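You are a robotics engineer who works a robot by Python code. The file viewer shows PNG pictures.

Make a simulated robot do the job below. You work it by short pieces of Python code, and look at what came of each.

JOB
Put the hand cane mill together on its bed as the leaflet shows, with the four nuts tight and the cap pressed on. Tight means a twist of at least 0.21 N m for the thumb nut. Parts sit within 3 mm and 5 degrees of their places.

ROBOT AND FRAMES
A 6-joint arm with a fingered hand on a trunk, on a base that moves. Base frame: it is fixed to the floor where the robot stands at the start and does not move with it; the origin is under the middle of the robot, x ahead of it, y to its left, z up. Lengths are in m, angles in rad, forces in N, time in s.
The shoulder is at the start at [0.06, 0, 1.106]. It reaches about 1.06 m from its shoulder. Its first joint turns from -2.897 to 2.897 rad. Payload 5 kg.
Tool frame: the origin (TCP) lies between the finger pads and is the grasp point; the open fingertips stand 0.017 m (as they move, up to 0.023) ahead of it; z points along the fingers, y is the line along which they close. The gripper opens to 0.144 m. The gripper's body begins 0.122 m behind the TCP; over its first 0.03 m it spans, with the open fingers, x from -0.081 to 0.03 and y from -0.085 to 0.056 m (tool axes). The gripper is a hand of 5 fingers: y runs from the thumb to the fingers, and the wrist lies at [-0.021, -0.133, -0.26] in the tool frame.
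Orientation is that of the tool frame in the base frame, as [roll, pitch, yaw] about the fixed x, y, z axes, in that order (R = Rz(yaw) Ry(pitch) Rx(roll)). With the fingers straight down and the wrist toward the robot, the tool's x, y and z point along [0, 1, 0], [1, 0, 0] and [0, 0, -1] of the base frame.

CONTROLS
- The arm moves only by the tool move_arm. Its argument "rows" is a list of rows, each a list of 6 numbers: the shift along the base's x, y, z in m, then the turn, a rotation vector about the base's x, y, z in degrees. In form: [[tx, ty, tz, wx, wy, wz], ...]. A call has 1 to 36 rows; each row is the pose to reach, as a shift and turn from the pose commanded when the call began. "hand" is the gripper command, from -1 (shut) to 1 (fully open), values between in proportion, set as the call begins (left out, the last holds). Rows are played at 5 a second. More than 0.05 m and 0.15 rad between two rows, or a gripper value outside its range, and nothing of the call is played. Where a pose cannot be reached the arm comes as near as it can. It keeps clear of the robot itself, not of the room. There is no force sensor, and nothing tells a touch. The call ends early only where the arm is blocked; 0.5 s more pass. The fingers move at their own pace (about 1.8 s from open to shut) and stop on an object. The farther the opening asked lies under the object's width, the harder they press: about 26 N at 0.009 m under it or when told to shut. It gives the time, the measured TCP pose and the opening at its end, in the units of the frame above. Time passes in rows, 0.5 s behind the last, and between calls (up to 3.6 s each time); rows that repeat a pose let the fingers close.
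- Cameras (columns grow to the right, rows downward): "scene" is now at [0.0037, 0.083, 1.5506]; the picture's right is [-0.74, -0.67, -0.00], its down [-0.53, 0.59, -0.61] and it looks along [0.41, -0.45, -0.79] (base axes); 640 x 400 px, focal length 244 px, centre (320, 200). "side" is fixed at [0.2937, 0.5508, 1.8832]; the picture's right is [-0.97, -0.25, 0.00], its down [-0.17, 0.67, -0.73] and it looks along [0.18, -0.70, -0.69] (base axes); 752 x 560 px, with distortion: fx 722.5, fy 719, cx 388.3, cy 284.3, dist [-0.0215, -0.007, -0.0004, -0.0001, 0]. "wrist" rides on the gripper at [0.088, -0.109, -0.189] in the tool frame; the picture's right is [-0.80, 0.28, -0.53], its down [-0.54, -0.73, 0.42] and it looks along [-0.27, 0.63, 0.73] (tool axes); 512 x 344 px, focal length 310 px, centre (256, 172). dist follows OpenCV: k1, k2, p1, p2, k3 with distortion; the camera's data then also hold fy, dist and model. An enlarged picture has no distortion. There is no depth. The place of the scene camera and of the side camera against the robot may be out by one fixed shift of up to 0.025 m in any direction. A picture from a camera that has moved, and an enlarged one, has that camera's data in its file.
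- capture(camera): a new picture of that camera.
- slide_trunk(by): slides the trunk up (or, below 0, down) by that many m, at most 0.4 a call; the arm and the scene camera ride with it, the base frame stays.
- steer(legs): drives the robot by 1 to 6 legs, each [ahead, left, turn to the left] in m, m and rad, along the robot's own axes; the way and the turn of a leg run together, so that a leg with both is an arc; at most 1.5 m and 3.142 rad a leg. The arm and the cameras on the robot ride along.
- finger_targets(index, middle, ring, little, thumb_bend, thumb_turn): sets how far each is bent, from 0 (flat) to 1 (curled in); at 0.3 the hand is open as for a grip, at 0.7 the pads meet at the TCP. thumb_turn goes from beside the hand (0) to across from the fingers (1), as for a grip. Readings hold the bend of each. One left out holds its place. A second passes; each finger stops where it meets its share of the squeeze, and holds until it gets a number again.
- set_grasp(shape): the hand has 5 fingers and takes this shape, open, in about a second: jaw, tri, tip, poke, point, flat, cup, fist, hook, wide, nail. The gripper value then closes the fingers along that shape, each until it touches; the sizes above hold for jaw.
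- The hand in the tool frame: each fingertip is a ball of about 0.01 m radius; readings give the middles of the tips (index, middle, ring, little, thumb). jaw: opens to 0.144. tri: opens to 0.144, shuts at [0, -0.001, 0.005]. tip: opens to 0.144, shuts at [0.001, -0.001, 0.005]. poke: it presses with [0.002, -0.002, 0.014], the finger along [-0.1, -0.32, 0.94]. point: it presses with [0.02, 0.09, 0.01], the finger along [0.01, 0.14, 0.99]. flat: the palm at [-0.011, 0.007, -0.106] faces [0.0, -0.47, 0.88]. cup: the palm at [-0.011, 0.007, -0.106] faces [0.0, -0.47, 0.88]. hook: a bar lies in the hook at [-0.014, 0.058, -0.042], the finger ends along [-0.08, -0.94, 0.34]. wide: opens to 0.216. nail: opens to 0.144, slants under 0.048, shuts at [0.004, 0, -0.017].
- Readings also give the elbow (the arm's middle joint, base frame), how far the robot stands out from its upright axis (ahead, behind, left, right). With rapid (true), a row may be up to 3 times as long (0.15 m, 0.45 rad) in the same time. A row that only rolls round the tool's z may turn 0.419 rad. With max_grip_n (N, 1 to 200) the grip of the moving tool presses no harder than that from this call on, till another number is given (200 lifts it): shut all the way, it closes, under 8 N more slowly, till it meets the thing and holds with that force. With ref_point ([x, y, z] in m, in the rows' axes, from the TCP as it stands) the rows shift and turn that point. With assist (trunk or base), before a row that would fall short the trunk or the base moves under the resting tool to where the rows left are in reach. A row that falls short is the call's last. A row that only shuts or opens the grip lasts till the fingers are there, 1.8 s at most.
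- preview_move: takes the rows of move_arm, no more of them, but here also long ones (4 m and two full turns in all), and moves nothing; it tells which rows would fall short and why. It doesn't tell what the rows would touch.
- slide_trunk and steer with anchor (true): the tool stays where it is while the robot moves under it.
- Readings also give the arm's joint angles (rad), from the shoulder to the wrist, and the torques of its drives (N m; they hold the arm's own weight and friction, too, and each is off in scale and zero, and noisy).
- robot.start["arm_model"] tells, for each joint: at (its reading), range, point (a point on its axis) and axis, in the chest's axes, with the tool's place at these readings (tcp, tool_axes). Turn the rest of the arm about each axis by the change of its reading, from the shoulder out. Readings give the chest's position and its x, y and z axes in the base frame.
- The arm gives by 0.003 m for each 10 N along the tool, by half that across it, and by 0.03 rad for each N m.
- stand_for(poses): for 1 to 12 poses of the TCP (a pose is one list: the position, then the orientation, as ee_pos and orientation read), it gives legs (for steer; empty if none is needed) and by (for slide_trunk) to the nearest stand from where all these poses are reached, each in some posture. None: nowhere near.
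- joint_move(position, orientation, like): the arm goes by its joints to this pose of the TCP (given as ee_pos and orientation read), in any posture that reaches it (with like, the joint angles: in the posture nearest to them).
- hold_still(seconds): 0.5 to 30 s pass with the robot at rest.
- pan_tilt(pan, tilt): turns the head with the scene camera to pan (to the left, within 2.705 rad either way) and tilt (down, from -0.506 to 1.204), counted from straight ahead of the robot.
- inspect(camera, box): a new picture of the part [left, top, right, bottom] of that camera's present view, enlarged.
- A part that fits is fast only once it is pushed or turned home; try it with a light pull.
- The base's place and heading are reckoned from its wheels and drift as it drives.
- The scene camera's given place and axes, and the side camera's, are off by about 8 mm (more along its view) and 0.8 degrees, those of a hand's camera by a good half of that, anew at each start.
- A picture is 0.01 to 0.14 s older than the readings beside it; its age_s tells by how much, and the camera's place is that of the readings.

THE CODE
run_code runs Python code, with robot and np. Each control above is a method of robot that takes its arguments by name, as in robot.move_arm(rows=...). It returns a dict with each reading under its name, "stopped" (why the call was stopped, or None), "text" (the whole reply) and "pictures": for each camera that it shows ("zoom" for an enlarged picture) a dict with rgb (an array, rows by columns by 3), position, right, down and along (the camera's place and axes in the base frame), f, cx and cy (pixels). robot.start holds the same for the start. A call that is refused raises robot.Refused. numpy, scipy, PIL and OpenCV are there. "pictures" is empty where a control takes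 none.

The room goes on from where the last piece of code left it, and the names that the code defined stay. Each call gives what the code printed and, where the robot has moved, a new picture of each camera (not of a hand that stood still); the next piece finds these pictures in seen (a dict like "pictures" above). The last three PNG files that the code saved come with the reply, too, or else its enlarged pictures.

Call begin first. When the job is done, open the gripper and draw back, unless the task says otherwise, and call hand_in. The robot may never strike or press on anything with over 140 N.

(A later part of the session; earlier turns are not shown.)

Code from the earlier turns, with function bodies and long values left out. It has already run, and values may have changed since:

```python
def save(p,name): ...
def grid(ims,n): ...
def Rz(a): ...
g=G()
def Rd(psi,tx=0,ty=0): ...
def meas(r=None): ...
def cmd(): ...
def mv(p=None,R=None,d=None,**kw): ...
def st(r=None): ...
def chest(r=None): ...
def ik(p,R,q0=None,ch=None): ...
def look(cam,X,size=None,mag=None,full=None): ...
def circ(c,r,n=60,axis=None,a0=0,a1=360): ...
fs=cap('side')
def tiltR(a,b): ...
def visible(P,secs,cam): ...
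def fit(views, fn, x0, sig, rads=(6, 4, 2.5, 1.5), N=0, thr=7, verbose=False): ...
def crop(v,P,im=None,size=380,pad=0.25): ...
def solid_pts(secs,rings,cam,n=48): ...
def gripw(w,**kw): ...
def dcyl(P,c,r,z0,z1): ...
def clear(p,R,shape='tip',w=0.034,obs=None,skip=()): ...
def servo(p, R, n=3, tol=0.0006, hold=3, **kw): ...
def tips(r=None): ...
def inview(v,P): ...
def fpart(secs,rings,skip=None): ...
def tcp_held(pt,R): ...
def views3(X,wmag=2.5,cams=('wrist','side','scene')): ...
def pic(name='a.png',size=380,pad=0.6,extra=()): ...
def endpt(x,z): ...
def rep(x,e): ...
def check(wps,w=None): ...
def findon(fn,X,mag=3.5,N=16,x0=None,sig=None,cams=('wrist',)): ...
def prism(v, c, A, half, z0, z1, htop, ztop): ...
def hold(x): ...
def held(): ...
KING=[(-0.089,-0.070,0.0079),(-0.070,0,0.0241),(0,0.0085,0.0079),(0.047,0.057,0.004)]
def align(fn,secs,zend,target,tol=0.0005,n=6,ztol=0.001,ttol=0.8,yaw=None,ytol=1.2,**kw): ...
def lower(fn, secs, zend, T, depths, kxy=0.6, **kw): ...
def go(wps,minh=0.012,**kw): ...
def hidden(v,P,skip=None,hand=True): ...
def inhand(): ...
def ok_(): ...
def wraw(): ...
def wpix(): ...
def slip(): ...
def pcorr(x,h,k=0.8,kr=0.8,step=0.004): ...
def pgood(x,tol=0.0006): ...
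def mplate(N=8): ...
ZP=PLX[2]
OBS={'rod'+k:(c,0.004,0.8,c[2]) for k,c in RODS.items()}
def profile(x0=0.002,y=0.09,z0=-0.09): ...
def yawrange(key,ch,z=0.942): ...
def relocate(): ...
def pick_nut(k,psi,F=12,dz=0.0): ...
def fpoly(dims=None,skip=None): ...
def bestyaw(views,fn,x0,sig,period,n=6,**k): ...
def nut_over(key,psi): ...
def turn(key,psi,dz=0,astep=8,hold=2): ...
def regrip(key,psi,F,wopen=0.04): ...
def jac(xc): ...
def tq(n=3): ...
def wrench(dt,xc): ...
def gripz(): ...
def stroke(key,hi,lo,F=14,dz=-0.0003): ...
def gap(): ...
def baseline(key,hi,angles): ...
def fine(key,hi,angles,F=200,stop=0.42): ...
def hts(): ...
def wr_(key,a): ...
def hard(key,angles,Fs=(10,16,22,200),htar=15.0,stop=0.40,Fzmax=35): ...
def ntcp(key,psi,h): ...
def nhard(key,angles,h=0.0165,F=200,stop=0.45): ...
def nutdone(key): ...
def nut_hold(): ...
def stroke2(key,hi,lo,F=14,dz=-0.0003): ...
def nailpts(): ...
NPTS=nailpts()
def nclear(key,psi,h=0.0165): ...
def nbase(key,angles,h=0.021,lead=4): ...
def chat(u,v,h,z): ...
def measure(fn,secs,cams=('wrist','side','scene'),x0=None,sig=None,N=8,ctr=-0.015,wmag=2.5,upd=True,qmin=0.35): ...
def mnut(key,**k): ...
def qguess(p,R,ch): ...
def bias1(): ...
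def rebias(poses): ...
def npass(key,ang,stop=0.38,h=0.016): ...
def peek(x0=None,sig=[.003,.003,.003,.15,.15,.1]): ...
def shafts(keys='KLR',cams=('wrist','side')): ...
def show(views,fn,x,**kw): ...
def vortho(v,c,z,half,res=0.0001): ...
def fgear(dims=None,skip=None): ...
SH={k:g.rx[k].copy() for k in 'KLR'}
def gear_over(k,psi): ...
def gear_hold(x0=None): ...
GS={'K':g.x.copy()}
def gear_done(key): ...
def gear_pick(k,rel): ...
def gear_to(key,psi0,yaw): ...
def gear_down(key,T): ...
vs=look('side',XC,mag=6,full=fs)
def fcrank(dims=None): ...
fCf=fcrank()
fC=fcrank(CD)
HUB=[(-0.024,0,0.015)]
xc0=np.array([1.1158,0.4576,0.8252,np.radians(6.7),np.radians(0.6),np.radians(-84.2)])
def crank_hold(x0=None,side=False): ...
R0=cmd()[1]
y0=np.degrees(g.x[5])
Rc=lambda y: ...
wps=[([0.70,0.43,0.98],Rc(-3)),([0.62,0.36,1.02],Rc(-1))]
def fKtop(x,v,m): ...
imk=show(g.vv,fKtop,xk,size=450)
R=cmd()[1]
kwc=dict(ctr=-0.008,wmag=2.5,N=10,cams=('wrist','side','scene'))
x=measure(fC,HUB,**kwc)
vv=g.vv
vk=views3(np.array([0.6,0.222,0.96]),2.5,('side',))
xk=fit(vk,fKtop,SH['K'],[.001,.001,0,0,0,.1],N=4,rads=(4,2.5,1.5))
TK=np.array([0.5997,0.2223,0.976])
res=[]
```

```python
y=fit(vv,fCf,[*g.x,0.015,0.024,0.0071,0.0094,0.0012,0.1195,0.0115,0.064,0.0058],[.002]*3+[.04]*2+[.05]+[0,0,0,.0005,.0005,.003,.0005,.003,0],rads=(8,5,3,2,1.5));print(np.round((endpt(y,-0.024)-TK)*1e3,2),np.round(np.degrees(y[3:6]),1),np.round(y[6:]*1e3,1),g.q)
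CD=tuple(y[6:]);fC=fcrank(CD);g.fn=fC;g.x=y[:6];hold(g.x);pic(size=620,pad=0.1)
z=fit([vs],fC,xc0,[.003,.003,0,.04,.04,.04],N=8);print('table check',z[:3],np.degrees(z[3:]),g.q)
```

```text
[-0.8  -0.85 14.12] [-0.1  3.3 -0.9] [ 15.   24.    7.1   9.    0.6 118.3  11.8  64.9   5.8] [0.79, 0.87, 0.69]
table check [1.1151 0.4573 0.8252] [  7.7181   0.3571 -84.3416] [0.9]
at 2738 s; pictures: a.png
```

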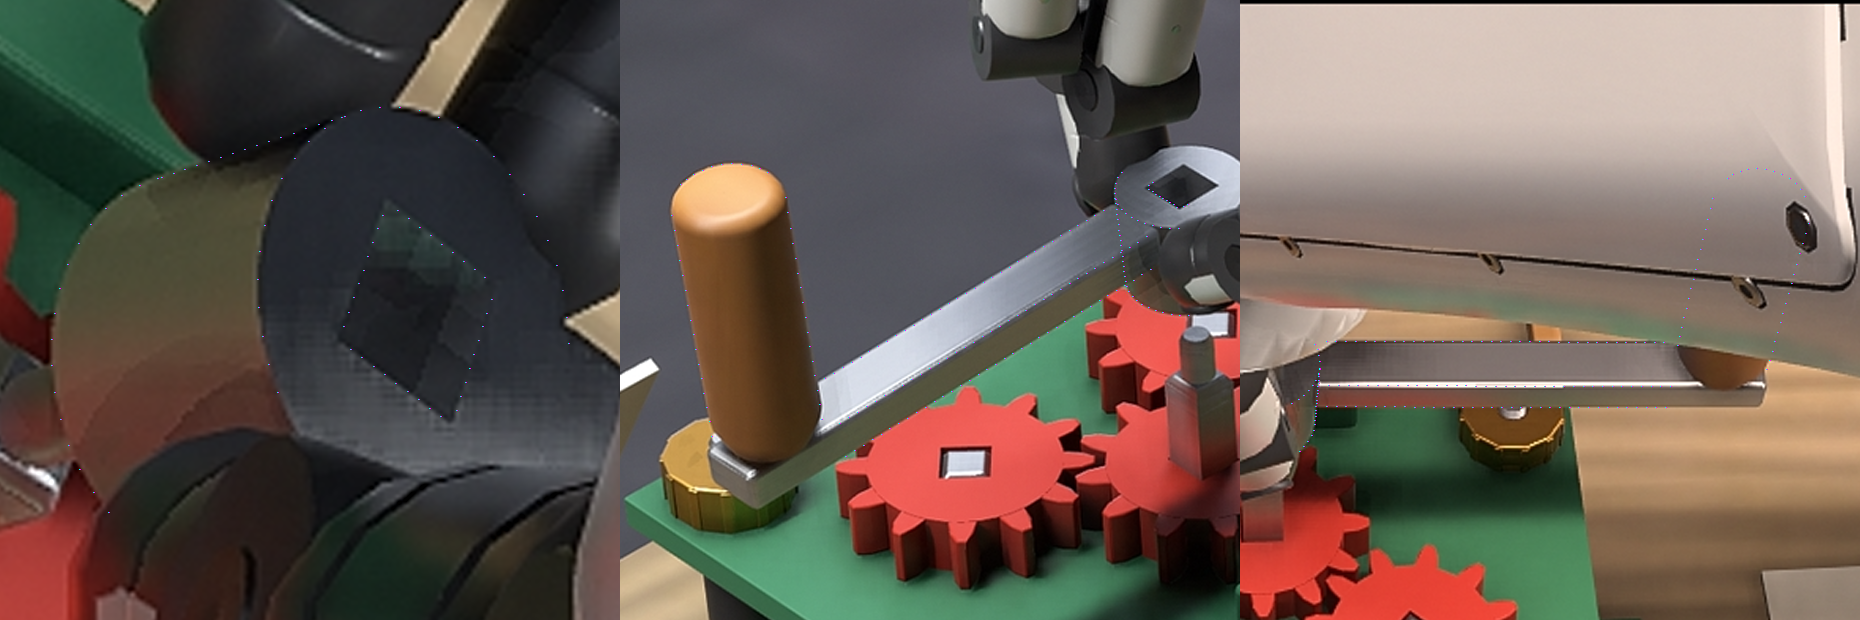

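```python
yK=-0.3
x,e=align(fC,HUB,-0.024,TK+[0,0,0.004],tol=0.0007,ttol=0.8,n=4,yaw=yK,ytol=0.8,**kwc)
p,R=meas();pf=p+[0,0,-0.0405];print(np.round(ik(pf,R)[0],2),clear(pf,R,'tri',0.02,skip=('shaftK',)),clear(pf,R,'tri',0.036,skip=('shaftK',)))
ok=lower(fC,HUB,-0.024,TK,[0.002,0.008],**kwc)
if ok: x,e=align(fC,HUB,-0.024,TK+[0,0,-0.010],tol=0.0004,ttol=0.8,n=4,yaw=yK,ytol=0.8,**kwc)
st();pic(size=620,pad=0.1)
```

```text
err mm [-0.79 -0.83 10.15] tilt [-0.1  3.3] ['wr', 'si', 'sc'] [0.77, 0.86, 0.68] w 0.0189
   yaw err -0.6
err mm [-1.53 -0.32 -0.44] tilt [0.  0.5] ['wr', 'si', 'sc'] [0.76, 0.85, 0.61] w 0.0187
   yaw err -0.6
err mm [-0.36 -0.04  0.28] tilt [-0.   0.4] ['wr', 'si', 'sc'] [0.71, 0.82, 0.62] w 0.0187
   yaw err -0.7
[-0.6   0.04  0.    2.41 -1.35  0.51  1.58] (np.float64(0.002309069071363523), 'gearK') (np.float64(0.0024632116473469745), 'gearK')
err mm [-0.14 -0.68 -2.65] tilt [-0.3  0.5] ['wr', 'si', 'sc'] [0.77, 0.81, 0.59] w 0.0187
err mm [-0.02  0.17 -8.62] tilt [-0.1  0.5] ['wr', 'si', 'sc'] [0.69, 0.84, 0.67] w 0.0187
err mm [0.02 0.24 1.29] tilt [-0.1  0.5] ['wr', 'si', 'sc'] [0.75, 0.85, 0.67] w 0.0187
   yaw err -0.6
err mm [-0.97  0.62 -0.21] tilt [-0.2  0.6] ['wr', 'si', 'sc'] [0.77, 0.83, 0.68] w 0.0187
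   yaw err -0.7
err mm [ 0.1  -0.69  0.27] tilt [-0.2  0.6] ['wr', 'si', 'sc'] [0.69, 0.84, 0.63] w 0.0187
   yaw err -0.7
err mm [-0.6   0.17  1.11] tilt [-0.1  0.6] ['wr', 'si', 'sc'] [0.79, 0.84, 0.69] w 0.0187
   yaw err -0.6
err mm [-0.28 -0.58  0.24] tilt [-0.2  0.6] ['wr', 'si', 'sc'] [0.74, 0.85, 0.63] w 0.0187
   yaw err -0.7
t2746 p [0.5978 0.2221 0.9896] psi 88.9 err mm [-1.1 -1.6  0.1] deg [-0.04  0.02 -0.23] w 0.0187 q [-0.65  0.01  0.    2.37 -1.29  0.63  1.32] chest z 1.1637
at 2746 s; pictures: scene, wrist, side, a.png
```

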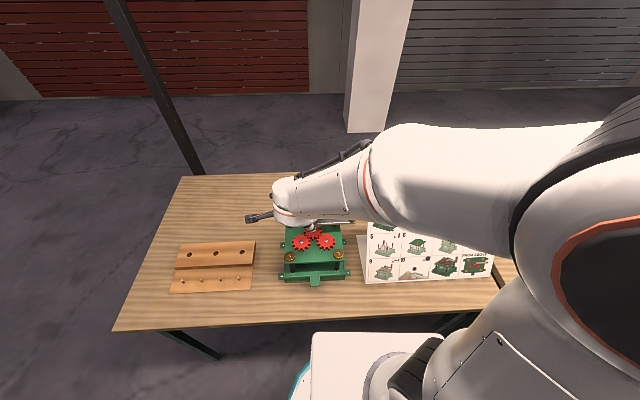

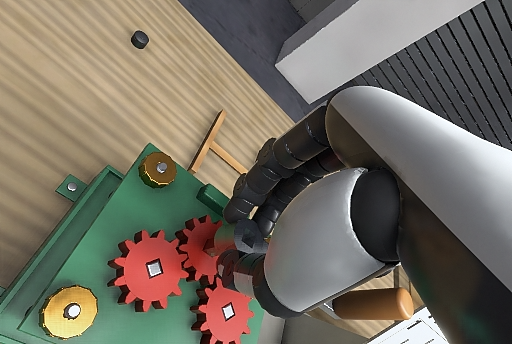

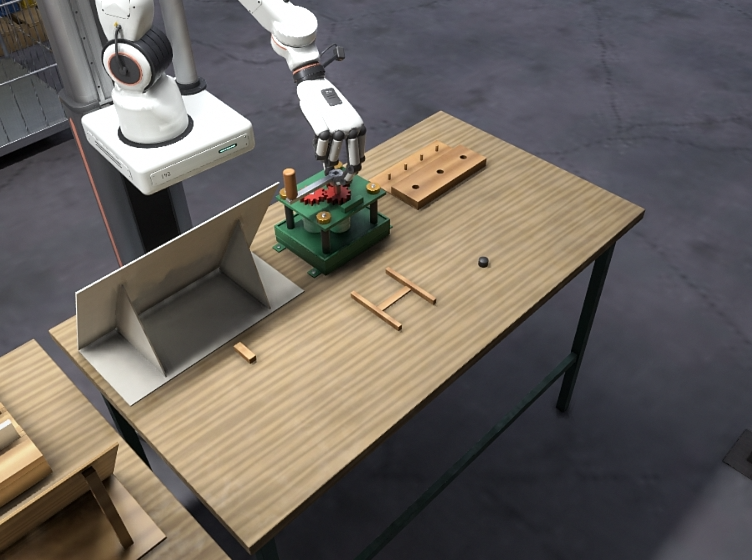

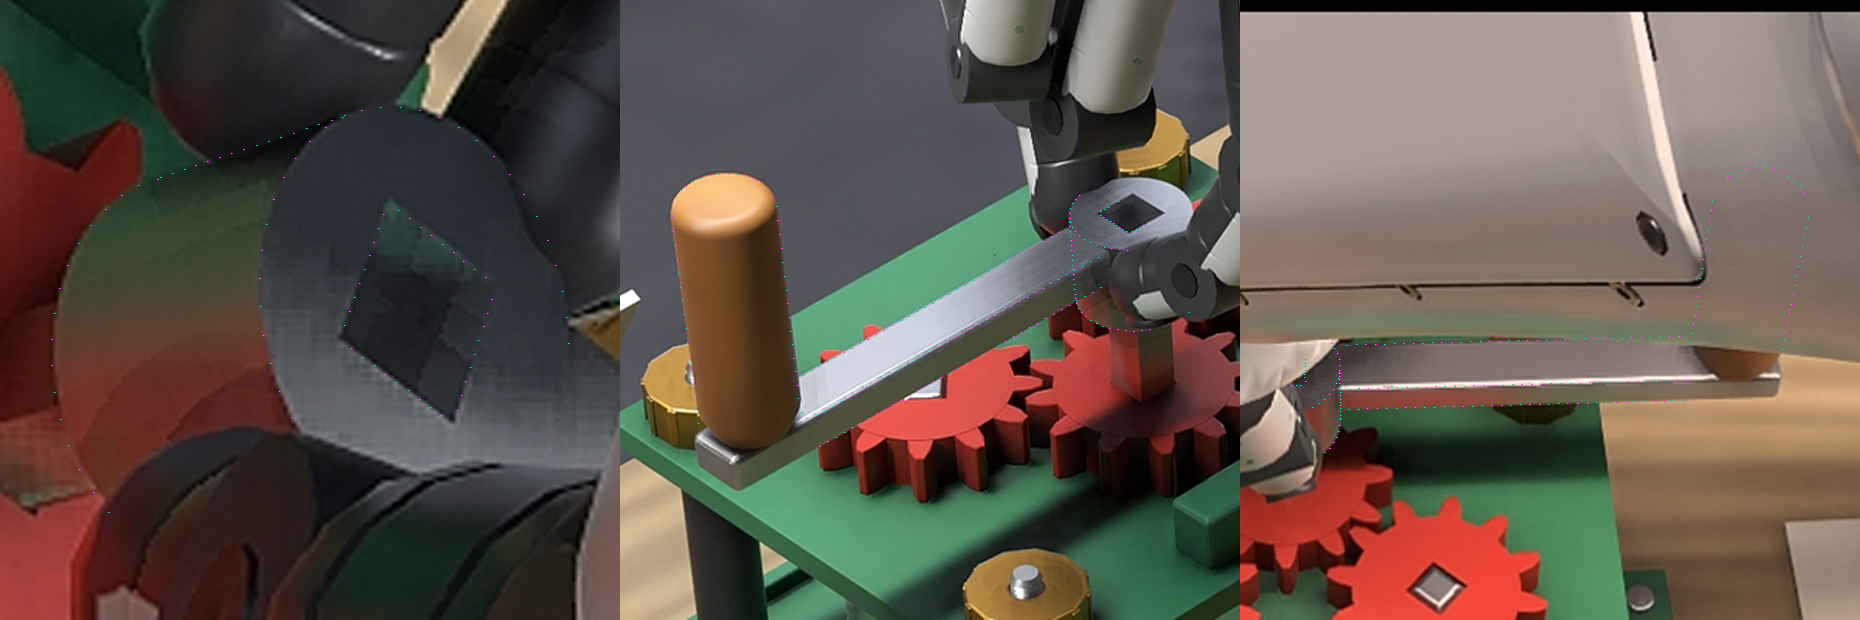

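```python
mv(d=[0.0002,0.0004,-0.001],R=Rz(np.radians(0.6))@cmd()[1],hold=2);x=measure(fC,HUB,**kwc);rep(x,endpt(x,-0.024)-TK)
ok=lower(fC,HUB,-0.024,TK,[0.0135,0.016,0.020,0.025,0.030,0.034,0.036],**kwc)
print(ok,'gap %.2f'%((g.x[2]-0.024-ZP-0.014)*1e3),np.degrees(g.x[5]),np.round(hts()-14,1));st();pic(size=620,pad=0.1)
```

```text
err mm [  0.94   0.1  -11.21] tilt [-0.2  0.6] ['wr', 'si', 'sc'] [0.72, 0.84, 0.6] w 0.0187
err mm [  0.88  -0.35 -12.4 ] tilt [-0.1  0.7] ['wr', 'si', 'sc'] [0.78, 0.84, 0.6] w 0.0187
err mm [  0.5    0.28 -15.15] tilt [-0.2  1.1] ['wr', 'si', 'sc'] [0.74, 0.84, 0.69] w 0.0187
err mm [  0.58   0.55 -20.75] tilt [-0.3  1.3] ['wr', 'si', 'sc'] [0.79, 0.84, 0.68] w 0.0187
err mm [  0.04   0.69 -25.1 ] tilt [-0.2  1.4] ['wr', 'si', 'sc'] [0.75, 0.83, 0.65] w 0.0187
err mm [ -0.53  -0.54 -30.11] tilt [-0.2  1.7] ['wr', 'si', 'sc'] [0.79, 0.82, 0.66] w 0.0187
err mm [ -0.47  -0.6  -34.52] tilt [-0.3  1.9] ['wr', 'si', 'sc'] [0.74, 0.82, 0.63] w 0.0187
err mm [ -0.64   0.12 -35.49] tilt [-1.1  2.8] ['wr', 'si', 'sc'] [0.57, 0.79, 0.64] w 0.0162
True gap 0.98 -0.45800873184753077 [15.1 20.5 18.4]
t2753 p [0.5993 0.2242 0.9625] psi 89.7 err mm [ 0.9  0.1 -0.7] deg [-0.21 -0.15  0.  ] w 0.0162 q [-0.65  0.07  0.    2.39 -1.4   0.58  1.45] chest z 1.1637
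at 2753 s; pictures: scene, wrist, side, a.png
```

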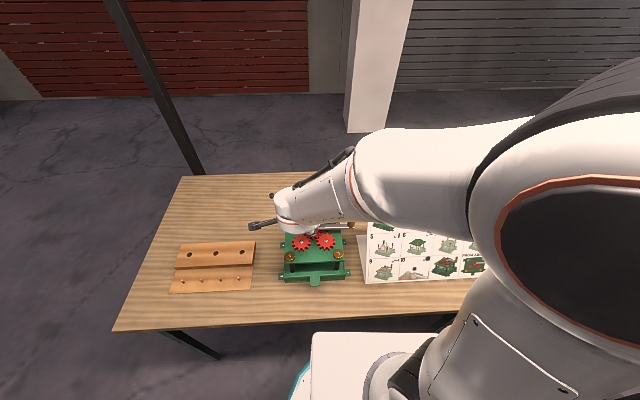

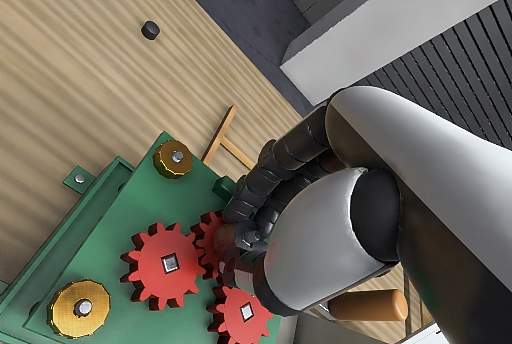

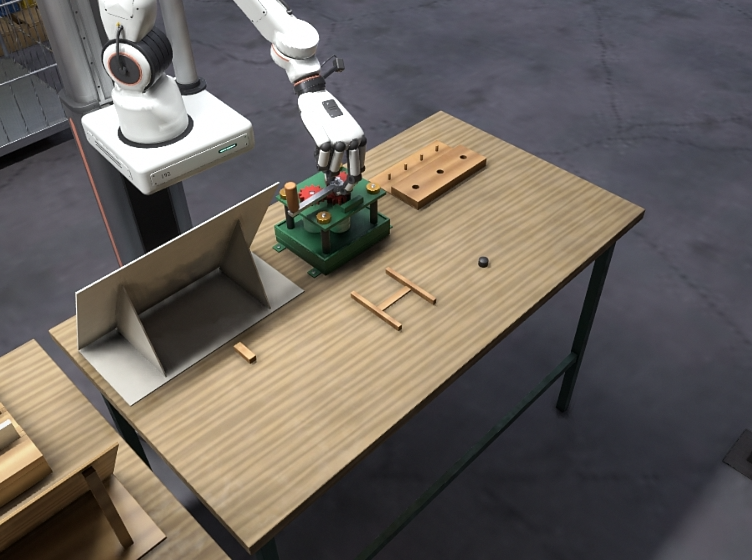

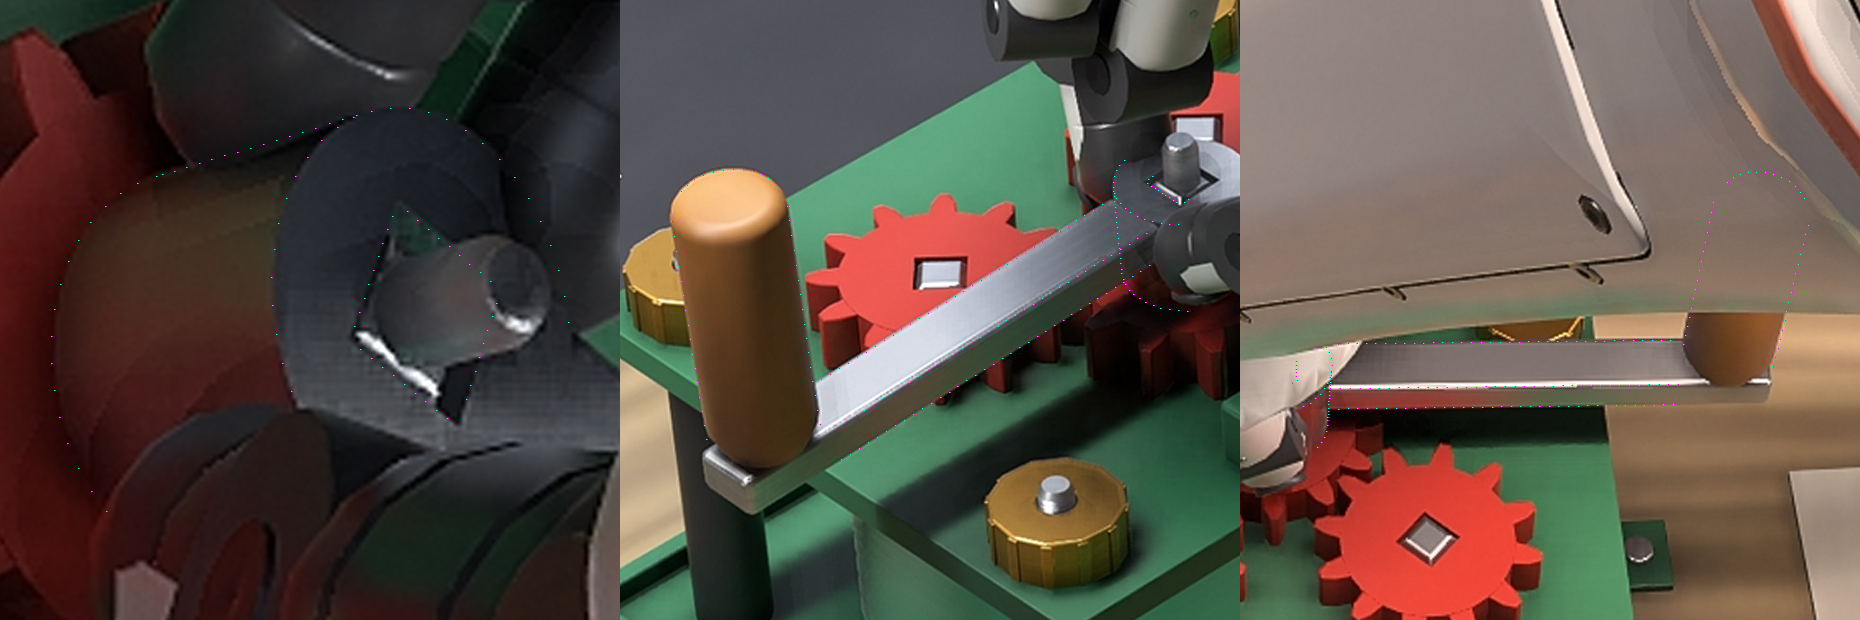

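```python
gripw(0.036,hold=6);mv(d=[0,0,0.04],step=0.006,hold=1)
go([([0.58,0.215,1.05],Rd(60)),([0.55,0.13,1.05],Rd(15))],step=0.015,hold=3)
x=measure(fC,HUB,x0=g.x,upd=False,**dict(kwc,wmag=1.8));print(np.round((endpt(x,-0.024)-[*TK[:2],ZP+0.014])*1e3,2),np.round(np.degrees(x[3:]),1),g.q);CX=x.copy();pic(size=620,pad=0.1)
```

```text
[-0.46  0.09  0.95] [-0.7  2.8 -0.4] [0.88, 0.87, 0.53]
at 2761 s; pictures: scene, wrist, side, a.png
```

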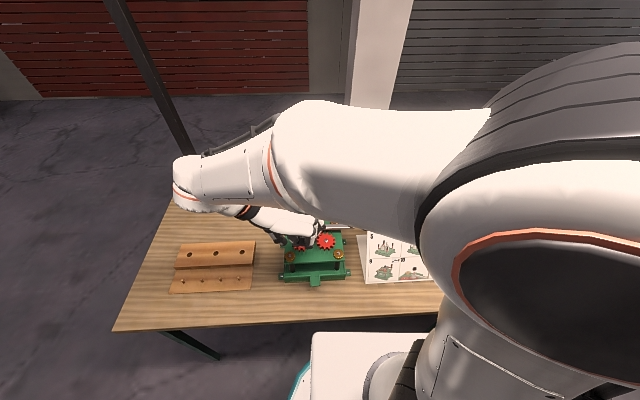

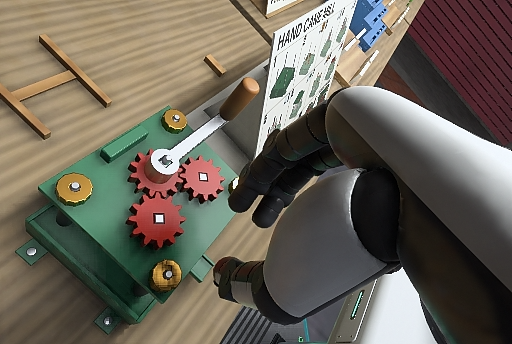

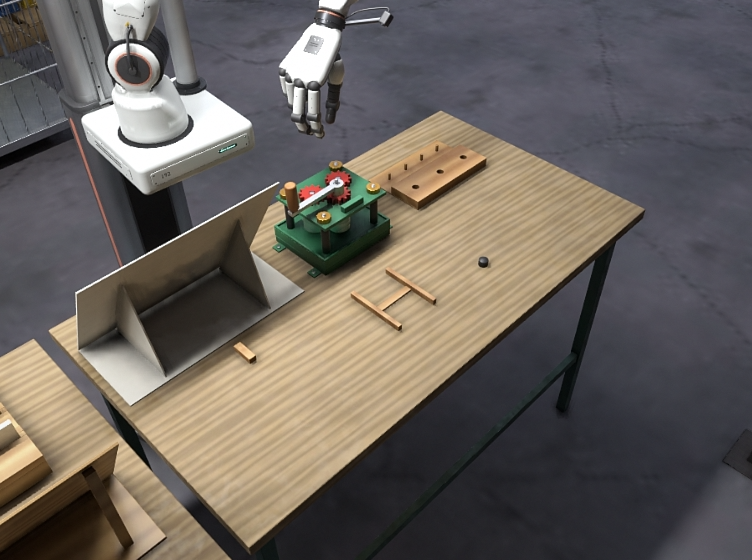

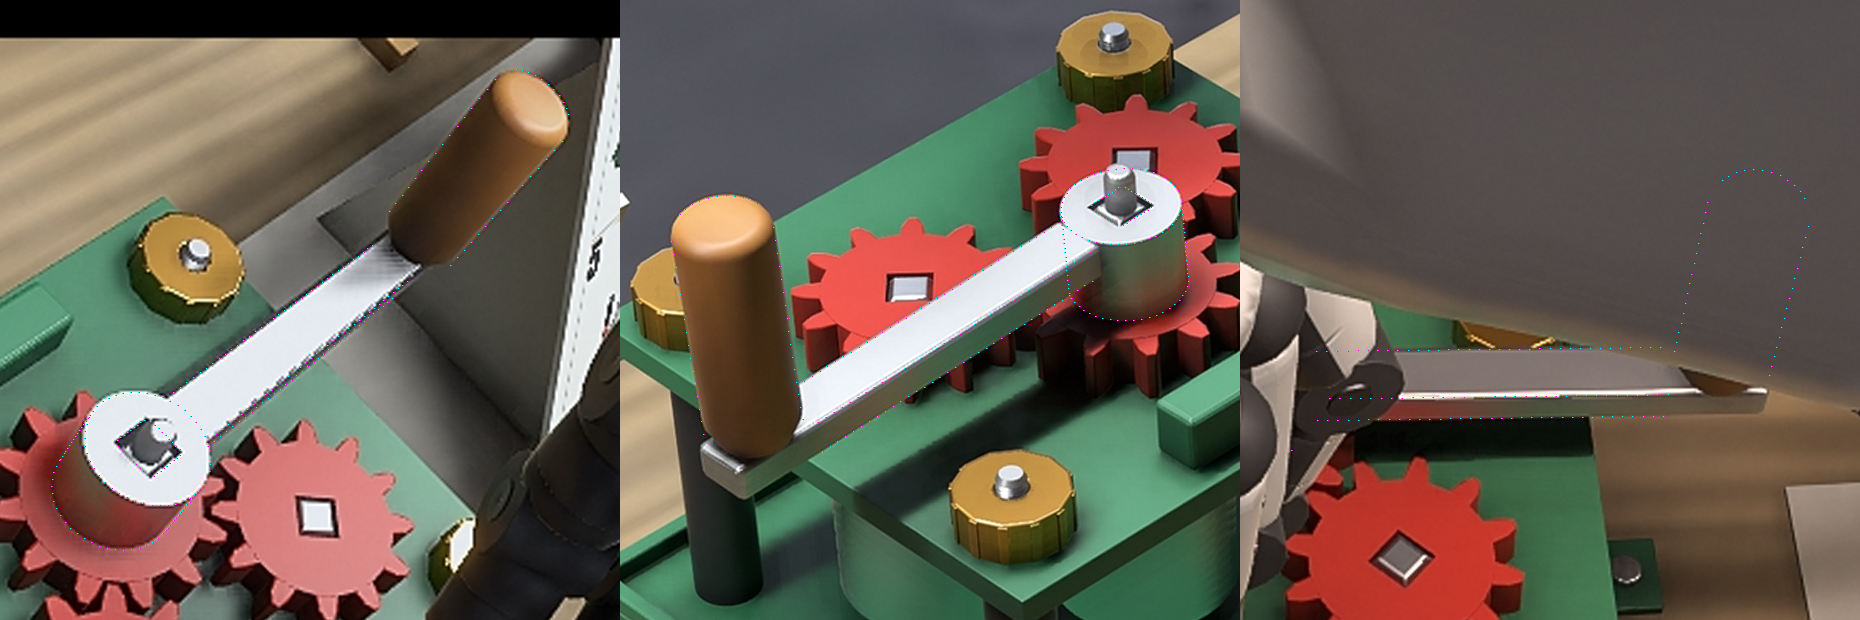

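```python
A=tiltR(*CX[3:5])@Rz(CX[5]);hc=CX[:3]+A@[0.1183,0,0.04]
OBS['handle']=(hc[:2],0.0135,0.9,1.026);OBS['hub']=(CX[:2].copy(),0.015,0.9,0.9652)
for i,s_ in enumerate(np.arange(0.02,0.115,0.008)):
    p=CX[:3]+A@[s_,0,0];OBS['arm%d'%i]=(p[:2],0.008,0.9,p[2])
XCAP=np.array([0.434,0.507,0.814])
vs=look('side',XCAP,mag=6,full=fs)
go([([0.52,0.25,1.07],Rd(40)),([0.46,0.42,1.0],Rd(85)),([0.434,0.507,0.89],Rd(100))],step=0.025,hold=3);st()
vw=look('wrist',XCAP,mag=5)
go([([0.434,0.507,0.87],Rd(130))],hold=3);vw2=look('wrist',XCAP,mag=5)
save(grid([crop(v,circ(XCAP,0.025)[0],size=600,pad=0.1) for v in (vs,vw,vw2)],3),'a.png')
```

```text
t2766 p [0.4363 0.5071 0.8914] psi 99.9 err mm [2.3 0.1 1.4] deg [-0.11  0.1  -0.12] w 0.0374 q [-0.52  0.88  0.    1.31 -0.58  0.42  0.57] chest z 1.1641
at 2767 s; pictures: scene, wrist, side, a.png
```

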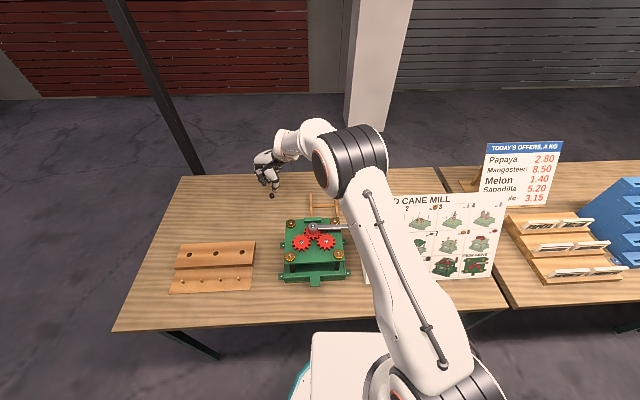

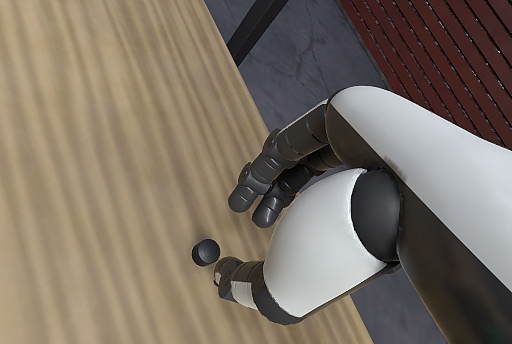

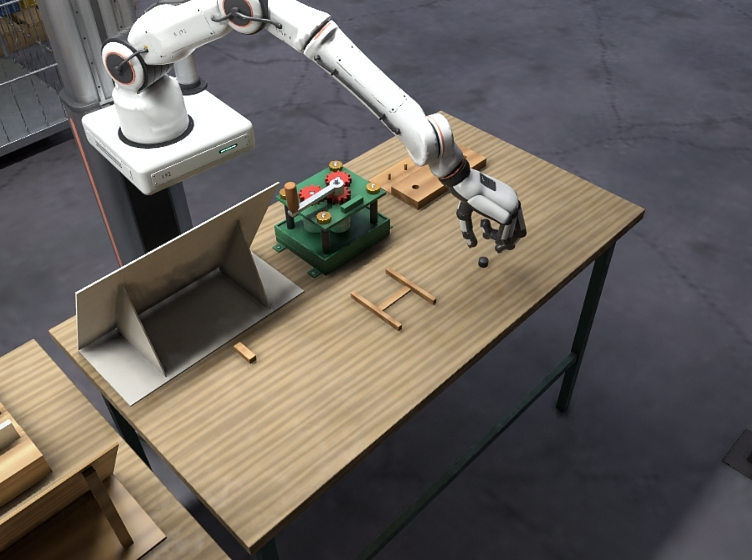

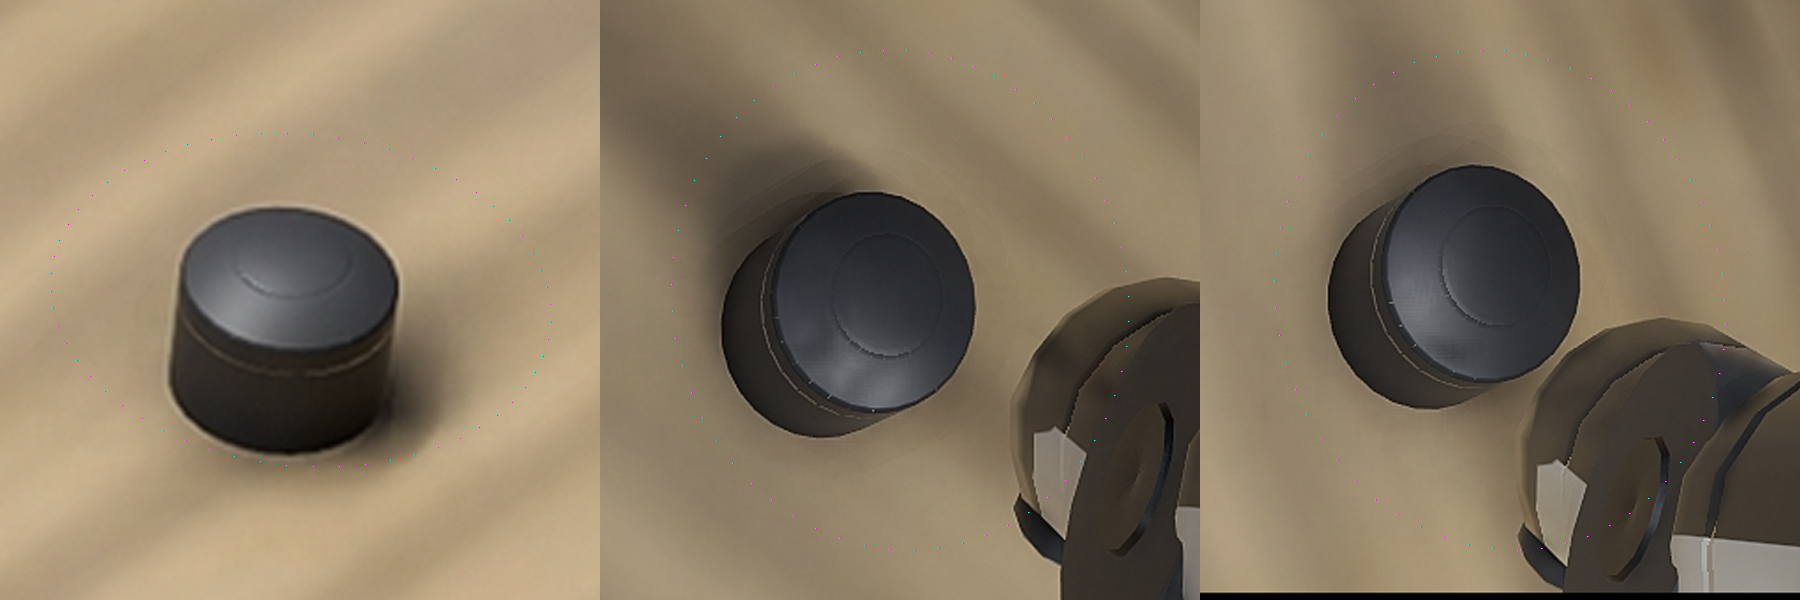

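```python
def fcapf(x,v,m): return fpart([(-x[6],0,x[5])],[])(x[:5],v,m)
for v in (vs,vw,vw2):
    y=fit([v],fcapf,[0.434,0.507,0.814,0,0,0.011,0.014],[.004,.004,0,0,0,.001,.002],N=24,rads=(8,5,3,2));print(np.round(y*1e3,1),g.q)
y=fit([vs,vw,vw2],fcapf,y,[.004,.004,.002,0,0,.001,.002],N=12,rads=(8,5,3,2));print(np.round(y*1e3,1),g.q)
save(grid(show([vs,vw,vw2],fcapf,y,size=500,pad=0.3),3),'a.png')
for psi in range(130,-111,-20):
    p=np.array([*TK[:2],0.9645+0.019]);q,e=ik(p,Rd(psi),qguess(p,Rd(psi),chest()))
    pn=np.array([*TK[:2],0.9645+0.016])-Rd(psi)@[0.0035,-0.0005,-0.017];P=NPTS@Rd(psi).T+pn;d={k:dcyl(P,*o) for k,o in OBS.items() if k not in('shaftK','hub')};k=min(d,key=d.get)
    print(psi,np.round(q,2),round(e,3),'tri %.3f %s'%clear(p,psi,'tri',0.03,skip=('shaftK','hub')),'nail %.3f %s'%(d[k],k))
```

```text
[432.3 504.4 814.    0.    0.   10.8  14.2] [0.97]
[431.6 504.  814.    0.    0.   11.   14.1] [0.74]
[431.2 505.  814.    0.    0.   10.9  14. ] [0.77]
[431.7 504.1 813.6   0.    0.   11.   14.2] [0.94, 0.8, 0.22]
130 [-0.2   0.03  0.    2.36  0.91  0.49 -1.44] 0.0 tri 0.008 arm0 nail 0.010 arm0
110 [-0.31 -0.04  0.    2.44  0.68  0.19 -0.7 ] 0.0 tri 0.014 arm0 nail 0.015 arm0
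90 [-0.45 -0.06  0.    2.46 -0.99  0.26  1.32] 0.0 tri 0.012 arm0 nail 0.020 arm0
70 [-0.59 -0.02  0.    2.42 -1.19  0.58  1.74] 0.0 tri 0.007 arm0 nail 0.016 arm0
50 [-0.68  0.06  0.    2.32 -1.16  0.89  1.92] 0.0 tri 0.002 arm0 nail 0.011 arm0
30 [-0.73  0.17  0.    2.19 -1.09  1.16  2.04] 0.0 tri 0.002 arm0 nail 0.007 arm0
10 [-0.73  0.28  0.    2.04 -1.02  1.4   2.15] 0.0 tri 0.002 arm0 nail 0.005 arm0
-10 [-0.7   0.38  0.    1.89 -0.94  1.6   2.26] 0.0 tri 0.002 arm0 nail 0.006 arm1
-30 [-0.64  0.47  0.    1.75 -0.86  1.78  2.38] 0.0 tri 0.002 arm0 nail 0.008 arm0
-50 [-0.57  0.54  0.    1.64 -0.77  1.91  2.53] 0.0 tri 0.002 arm0 nail 0.013 arm0
-70 [-0.5   0.58  0.    1.57 -0.64  1.97  2.72] 0.0 tri 0.006 arm0 nail 0.018 arm0
-90 [-0.42  0.6   0.    1.55 -0.48  1.95  2.95] 0.0 tri 0.012 arm0 nail 0.021 arm0
-110 [-0.29  0.63  0.    1.5  -0.36  2.03  3.  ] 0.043 tri 0.012 arm0 nail 0.016 arm0
at 2767 s; pictures: a.png
```

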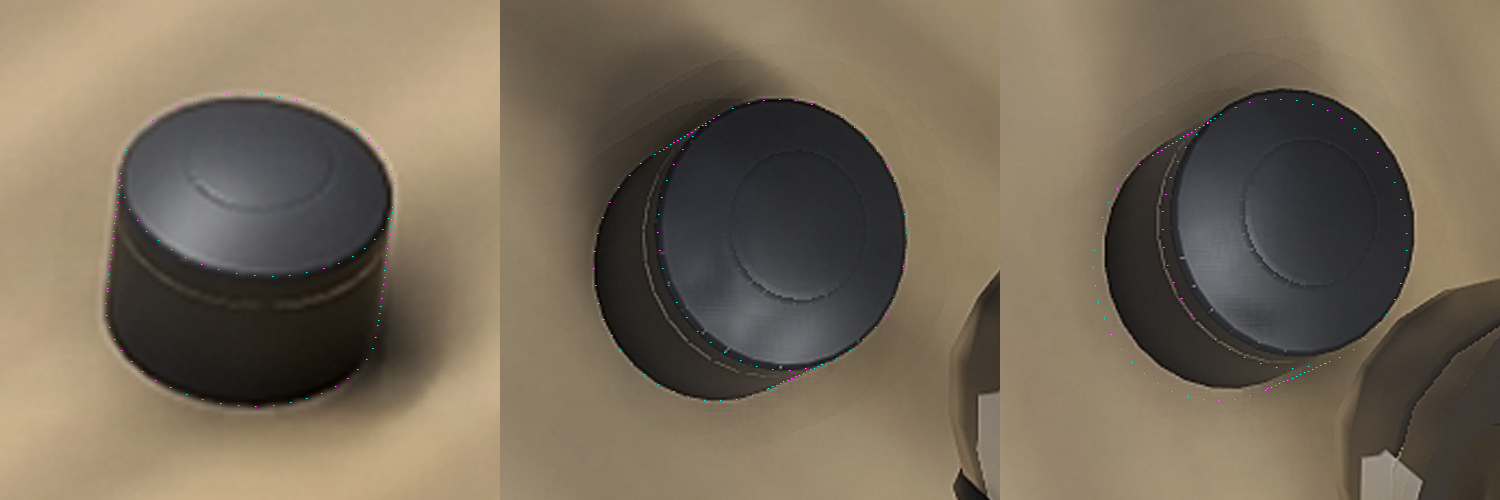

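```python
def fPin(x,v,m): return fpart([(-0.010,-0.0015,0.004)],[(0,0.003)])(x,v,m)
xp=measure(fPin,[(-0.04,0,0.016)],x0=[*TK,0,0],upd=False,cams=('side','scene'),ctr=-0.01,N=4,sig=[.001,.001,.001,0,0]);print(np.round((xp[:3]-TK)*1e3,2),g.q);imp=show(g.vv,fPin,xp,size=380,pad=0.6)
CAP=[(-0.0141,0,0.011)];fCap=fpart(CAP,[]);X=np.array([0.4315,0.5043,0.8137]);g.hyaw=None;g.off[:]=0;R=Rd(115)
gripw(0.036,hold=2);E=[]
for h in (0.05,0.035):
    servo([X[0],X[1],X[2]+h],R,n=1,step=0.012);x=findon(fCap,X,mag=5,N=20);print(np.round((x[:3]-X)*1e3,1),g.q)
    if g.q[0]>0.5: E.append(x[:3])
X=np.mean(E+[X],0);pt=X+R@[0.0003,-0.001,0]
servo([pt[0],pt[1],0.824],R,step=0.006,tol=0.0007,n=3);g.off[2]=np.clip(g.off[2],-0.0012,0.0012)
mv(np.array([pt[0],pt[1],0.8165])+g.off,R,step=0.003,hold=3);print(np.round((tips()-X)[[0,1,4]]*1e3,1).tolist());st()
mv(hand=-1,max_grip_n=9,hold=8);print(np.round(np.array(g.last['fingertips'])[[0,1,4]]*1e3,1).tolist(),np.round((tips()-X)[[0,1,4],2]*1e3,1));hold([*X,0,0])
def cap_hold():
    x=findon(fCap,held()[:3],mag=5,x0=held(),sig=[.002,.002,.001,.04,.04],N=10);hold(x);print('in hand',np.round(g.hp*1e3,1),'tilt',np.round(np.degrees(x[3:]),1),g.q,'w',g.last['width']);return x
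cap_hold();mv(d=[0,0,0.012],step=0.003,hold=2);cap_hold();g.last=robot.hold_still(seconds=4);cap_hold();print(held()[2]-X[2])
g.vv.append(look('side',held()[:3],mag=6,full=fs));pic(extra=imp)
```

```text
[ 0.31 -0.08 -1.54] [0.75, 0.69]
[-0.3 -0.   0. ] [0.62]
[1.  0.1 0. ] [0.81]
[[-23.2, 20.2, -2.6], [-1.0, 29.9, -2.0], [11.9, -26.2, -1.1]]
t2776 p [0.4313 0.5046 0.817 ] psi 115.1 err mm [0.5 1.5 0.3] deg [-0.02  0.12  0.06] w 0.035 q [-0.47  1.01  0.    1.28  0.06  0.24 -0.2 ] chest z 1.1642
[[12.4, 13.0, 6.3], [-12.2, 14.5, 6.9], [1.2, -18.6, 5.0]] [-3.1 -3.7 -1.8]
in hand [-0.7  1.8  5.7] tilt [-1.   1.9] [0.73] w 0.0096
in hand [-1.1  1.7  7.5] tilt [-1.2  2.3] [0.62] w 0.0095
in hand [-1.4  1.6  7.5] tilt [-2.5  3.9] [0.58] w 0.0098
0.005984696202828266
at 2784 s; pictures: scene, wrist, side, a.png
```

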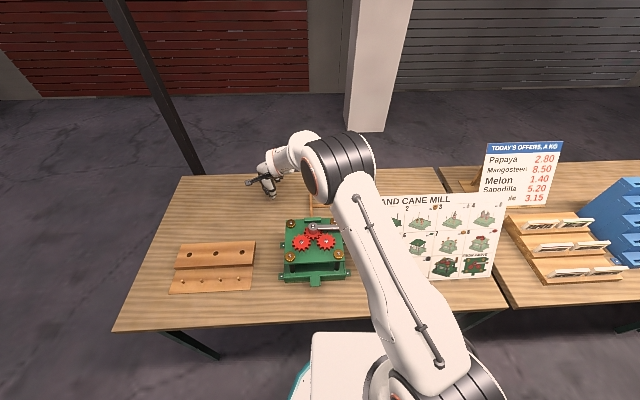

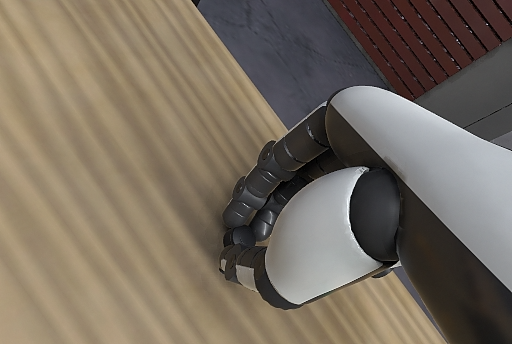

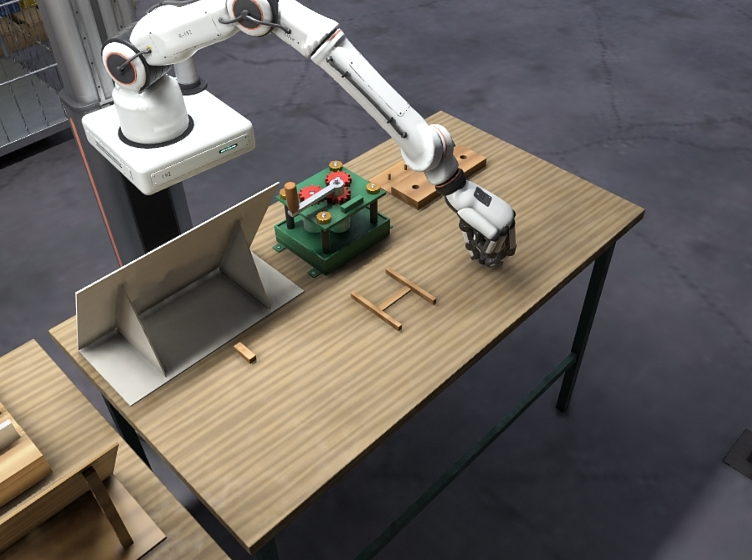

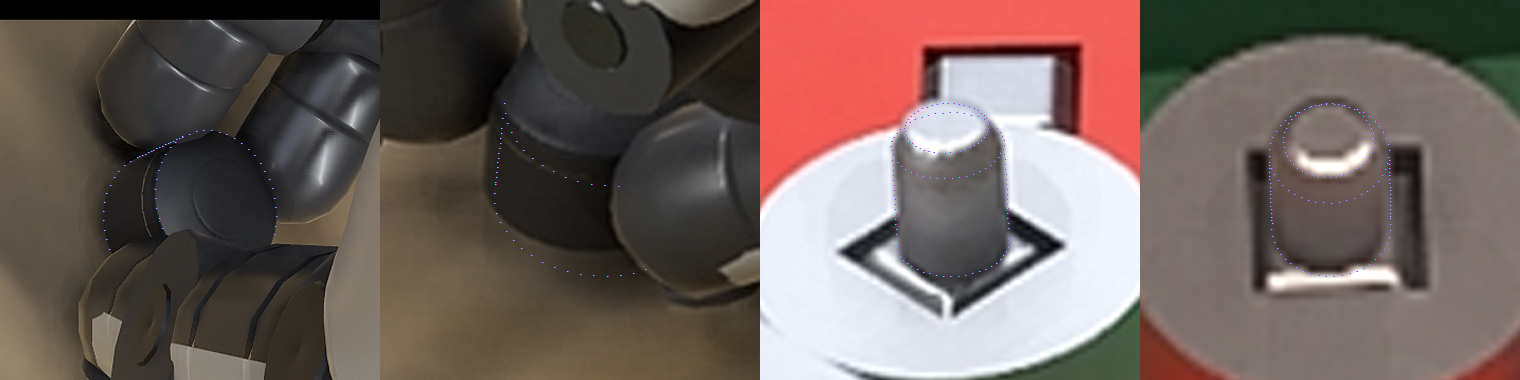

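```python
x=fit(g.vv,fCap,held(),[.003,.003,.003,.04,.04],N=16,rads=(8,5,3,2));hold(x);print(np.round(g.hp*1e3,1),np.degrees(x[3:]),g.q)
TP=np.array([0.6000,0.2222,0.975]);g.off[:]=0
hp0=g.hp.copy();g.hA=meas()[1].T@np.eye(3)
mv(d=[0,0,0.03],step=0.008)
go([([0.44,0.49,0.93],Rd(95)),([0.50,0.38,1.04],Rd(30)),([0.56,0.27,1.07],Rd(-45)),([0.598,0.224,1.06],Rd(-68))],step=0.02,astep=5)
R=Rd(-68);go([(tcp_held(TP+[0,0,0.0141+0.012],R),R)],step=0.008,hold=3,minh=0.003)
kwp=dict(ctr=-0.007,wmag=4.5,N=12,cams=('wrist','side'))
x=measure(fCap,CAP,**kwp);rep(x,endpt(x,-0.0141)-TP);print(g.lqs,np.round(g.hp*1e3,1));pic(size=600,pad=0.6)
```

```text
[-0.5  0.2  5. ] [-2.7474  3.641 ] [0.5, 0.74]
would fall short: row 11 (row 11: joint 6 at its end (1 is at the shoulder); short by 0.005 m and 1.047 rad; another posture of the arm reaches the last pose; with assist the robot looks for a place from which the rows are in reach)
fingertips at the last pose, as now bent (base frame): [[0.664, -0.611, 1.054], [0.665, -0.636, 1.053], [0.643, -0.657, 1.152], [0.64, -0.675, 1.159], [0.631, -0.621, 
Traceback (most recent call last):
  File "code185", line 6, in <module>
    go([([0.44,0.49,0.93],Rd(95)),([0.50,0.38,1.04],Rd(30)),([0.56,0.27,1.07],Rd(-45)),([0.598,0.224,1.06],Rd(-68))],step=0.02,astep=5)
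    ~~^^^^^^^^^^^^^^^^^^^^^^^^^^^^^^^^^^^^^^^^^^^^^^^^^^^^^^^^^^^^^^^^^^^^^^^^^^^^^^^^^^^^^^^^^^^^^^^^^^^^^^^^^^^^^^^^^^^^^^^^^^^^^^^^^
  File "code58", line 3, in go
    def go(wps,minh=0.012,**kw): return _go(wps,minh=min(minh,g.minh),**kw)
                                        ~~~^^^^^^^^^^^^^^^^^^^^^^^^^^^^^^^^
  File "code43", line 13, in go
    if 'fall short' in t: print(t[:400]);raise Stop('preview')
                                         ^^^^^^^^^^^^^^^^^^^^^
Stop: preview
at 2785 s; pictures: scene, wrist, side
```

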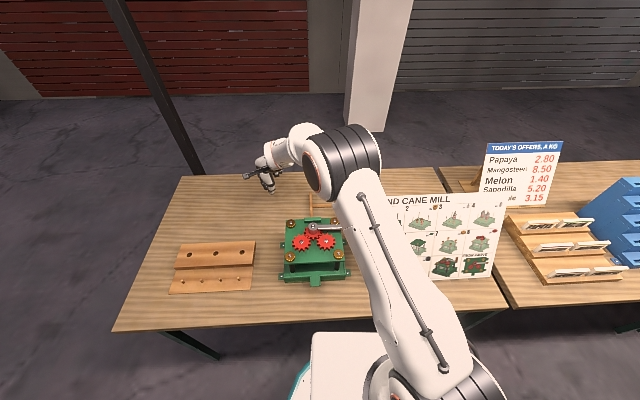

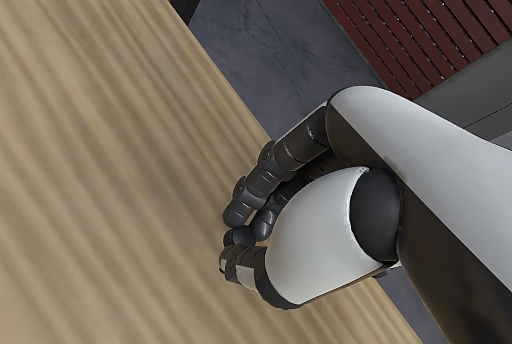

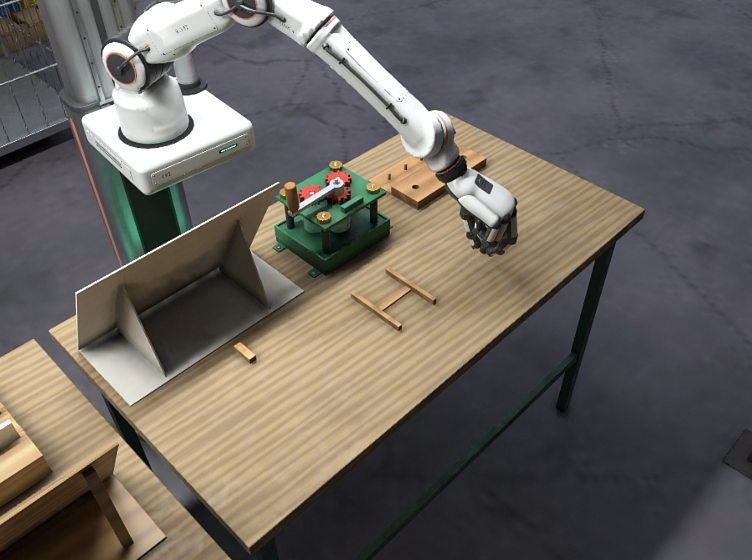

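```python
go([([0.44,0.49,0.93],Rd(95)),([0.50,0.38,1.04],Rd(30))],step=0.02,astep=5)
go([([0.56,0.27,1.07],Rd(-45)),([0.598,0.224,1.06],Rd(-68))],step=0.02,astep=5)
R=Rd(-68);go([(tcp_held(TP+[0,0,0.0141+0.012],R),R)],step=0.008,hold=3,minh=0.003)
kwp=dict(ctr=-0.007,wmag=4.5,N=12,cams=('wrist','side'))
x=measure(fCap,CAP,**kwp);rep(x,endpt(x,-0.0141)-TP);print(g.lqs,np.round(g.hp*1e3,1));pic(size=600,pad=0.6)
```

```text
err mm [ 0.73  0.48 12.19] tilt [ 1.1 -2.8] ['wr', 'si'] [0.55, 0.59] w 0.0106
[(0.7, 1699, array([-1.8,  0.2,  0.1, -7.4, 11. , -3.4]))] [-1.8 -1.6  5.2]
at 2796 s; pictures: scene, wrist, side, a.png
```

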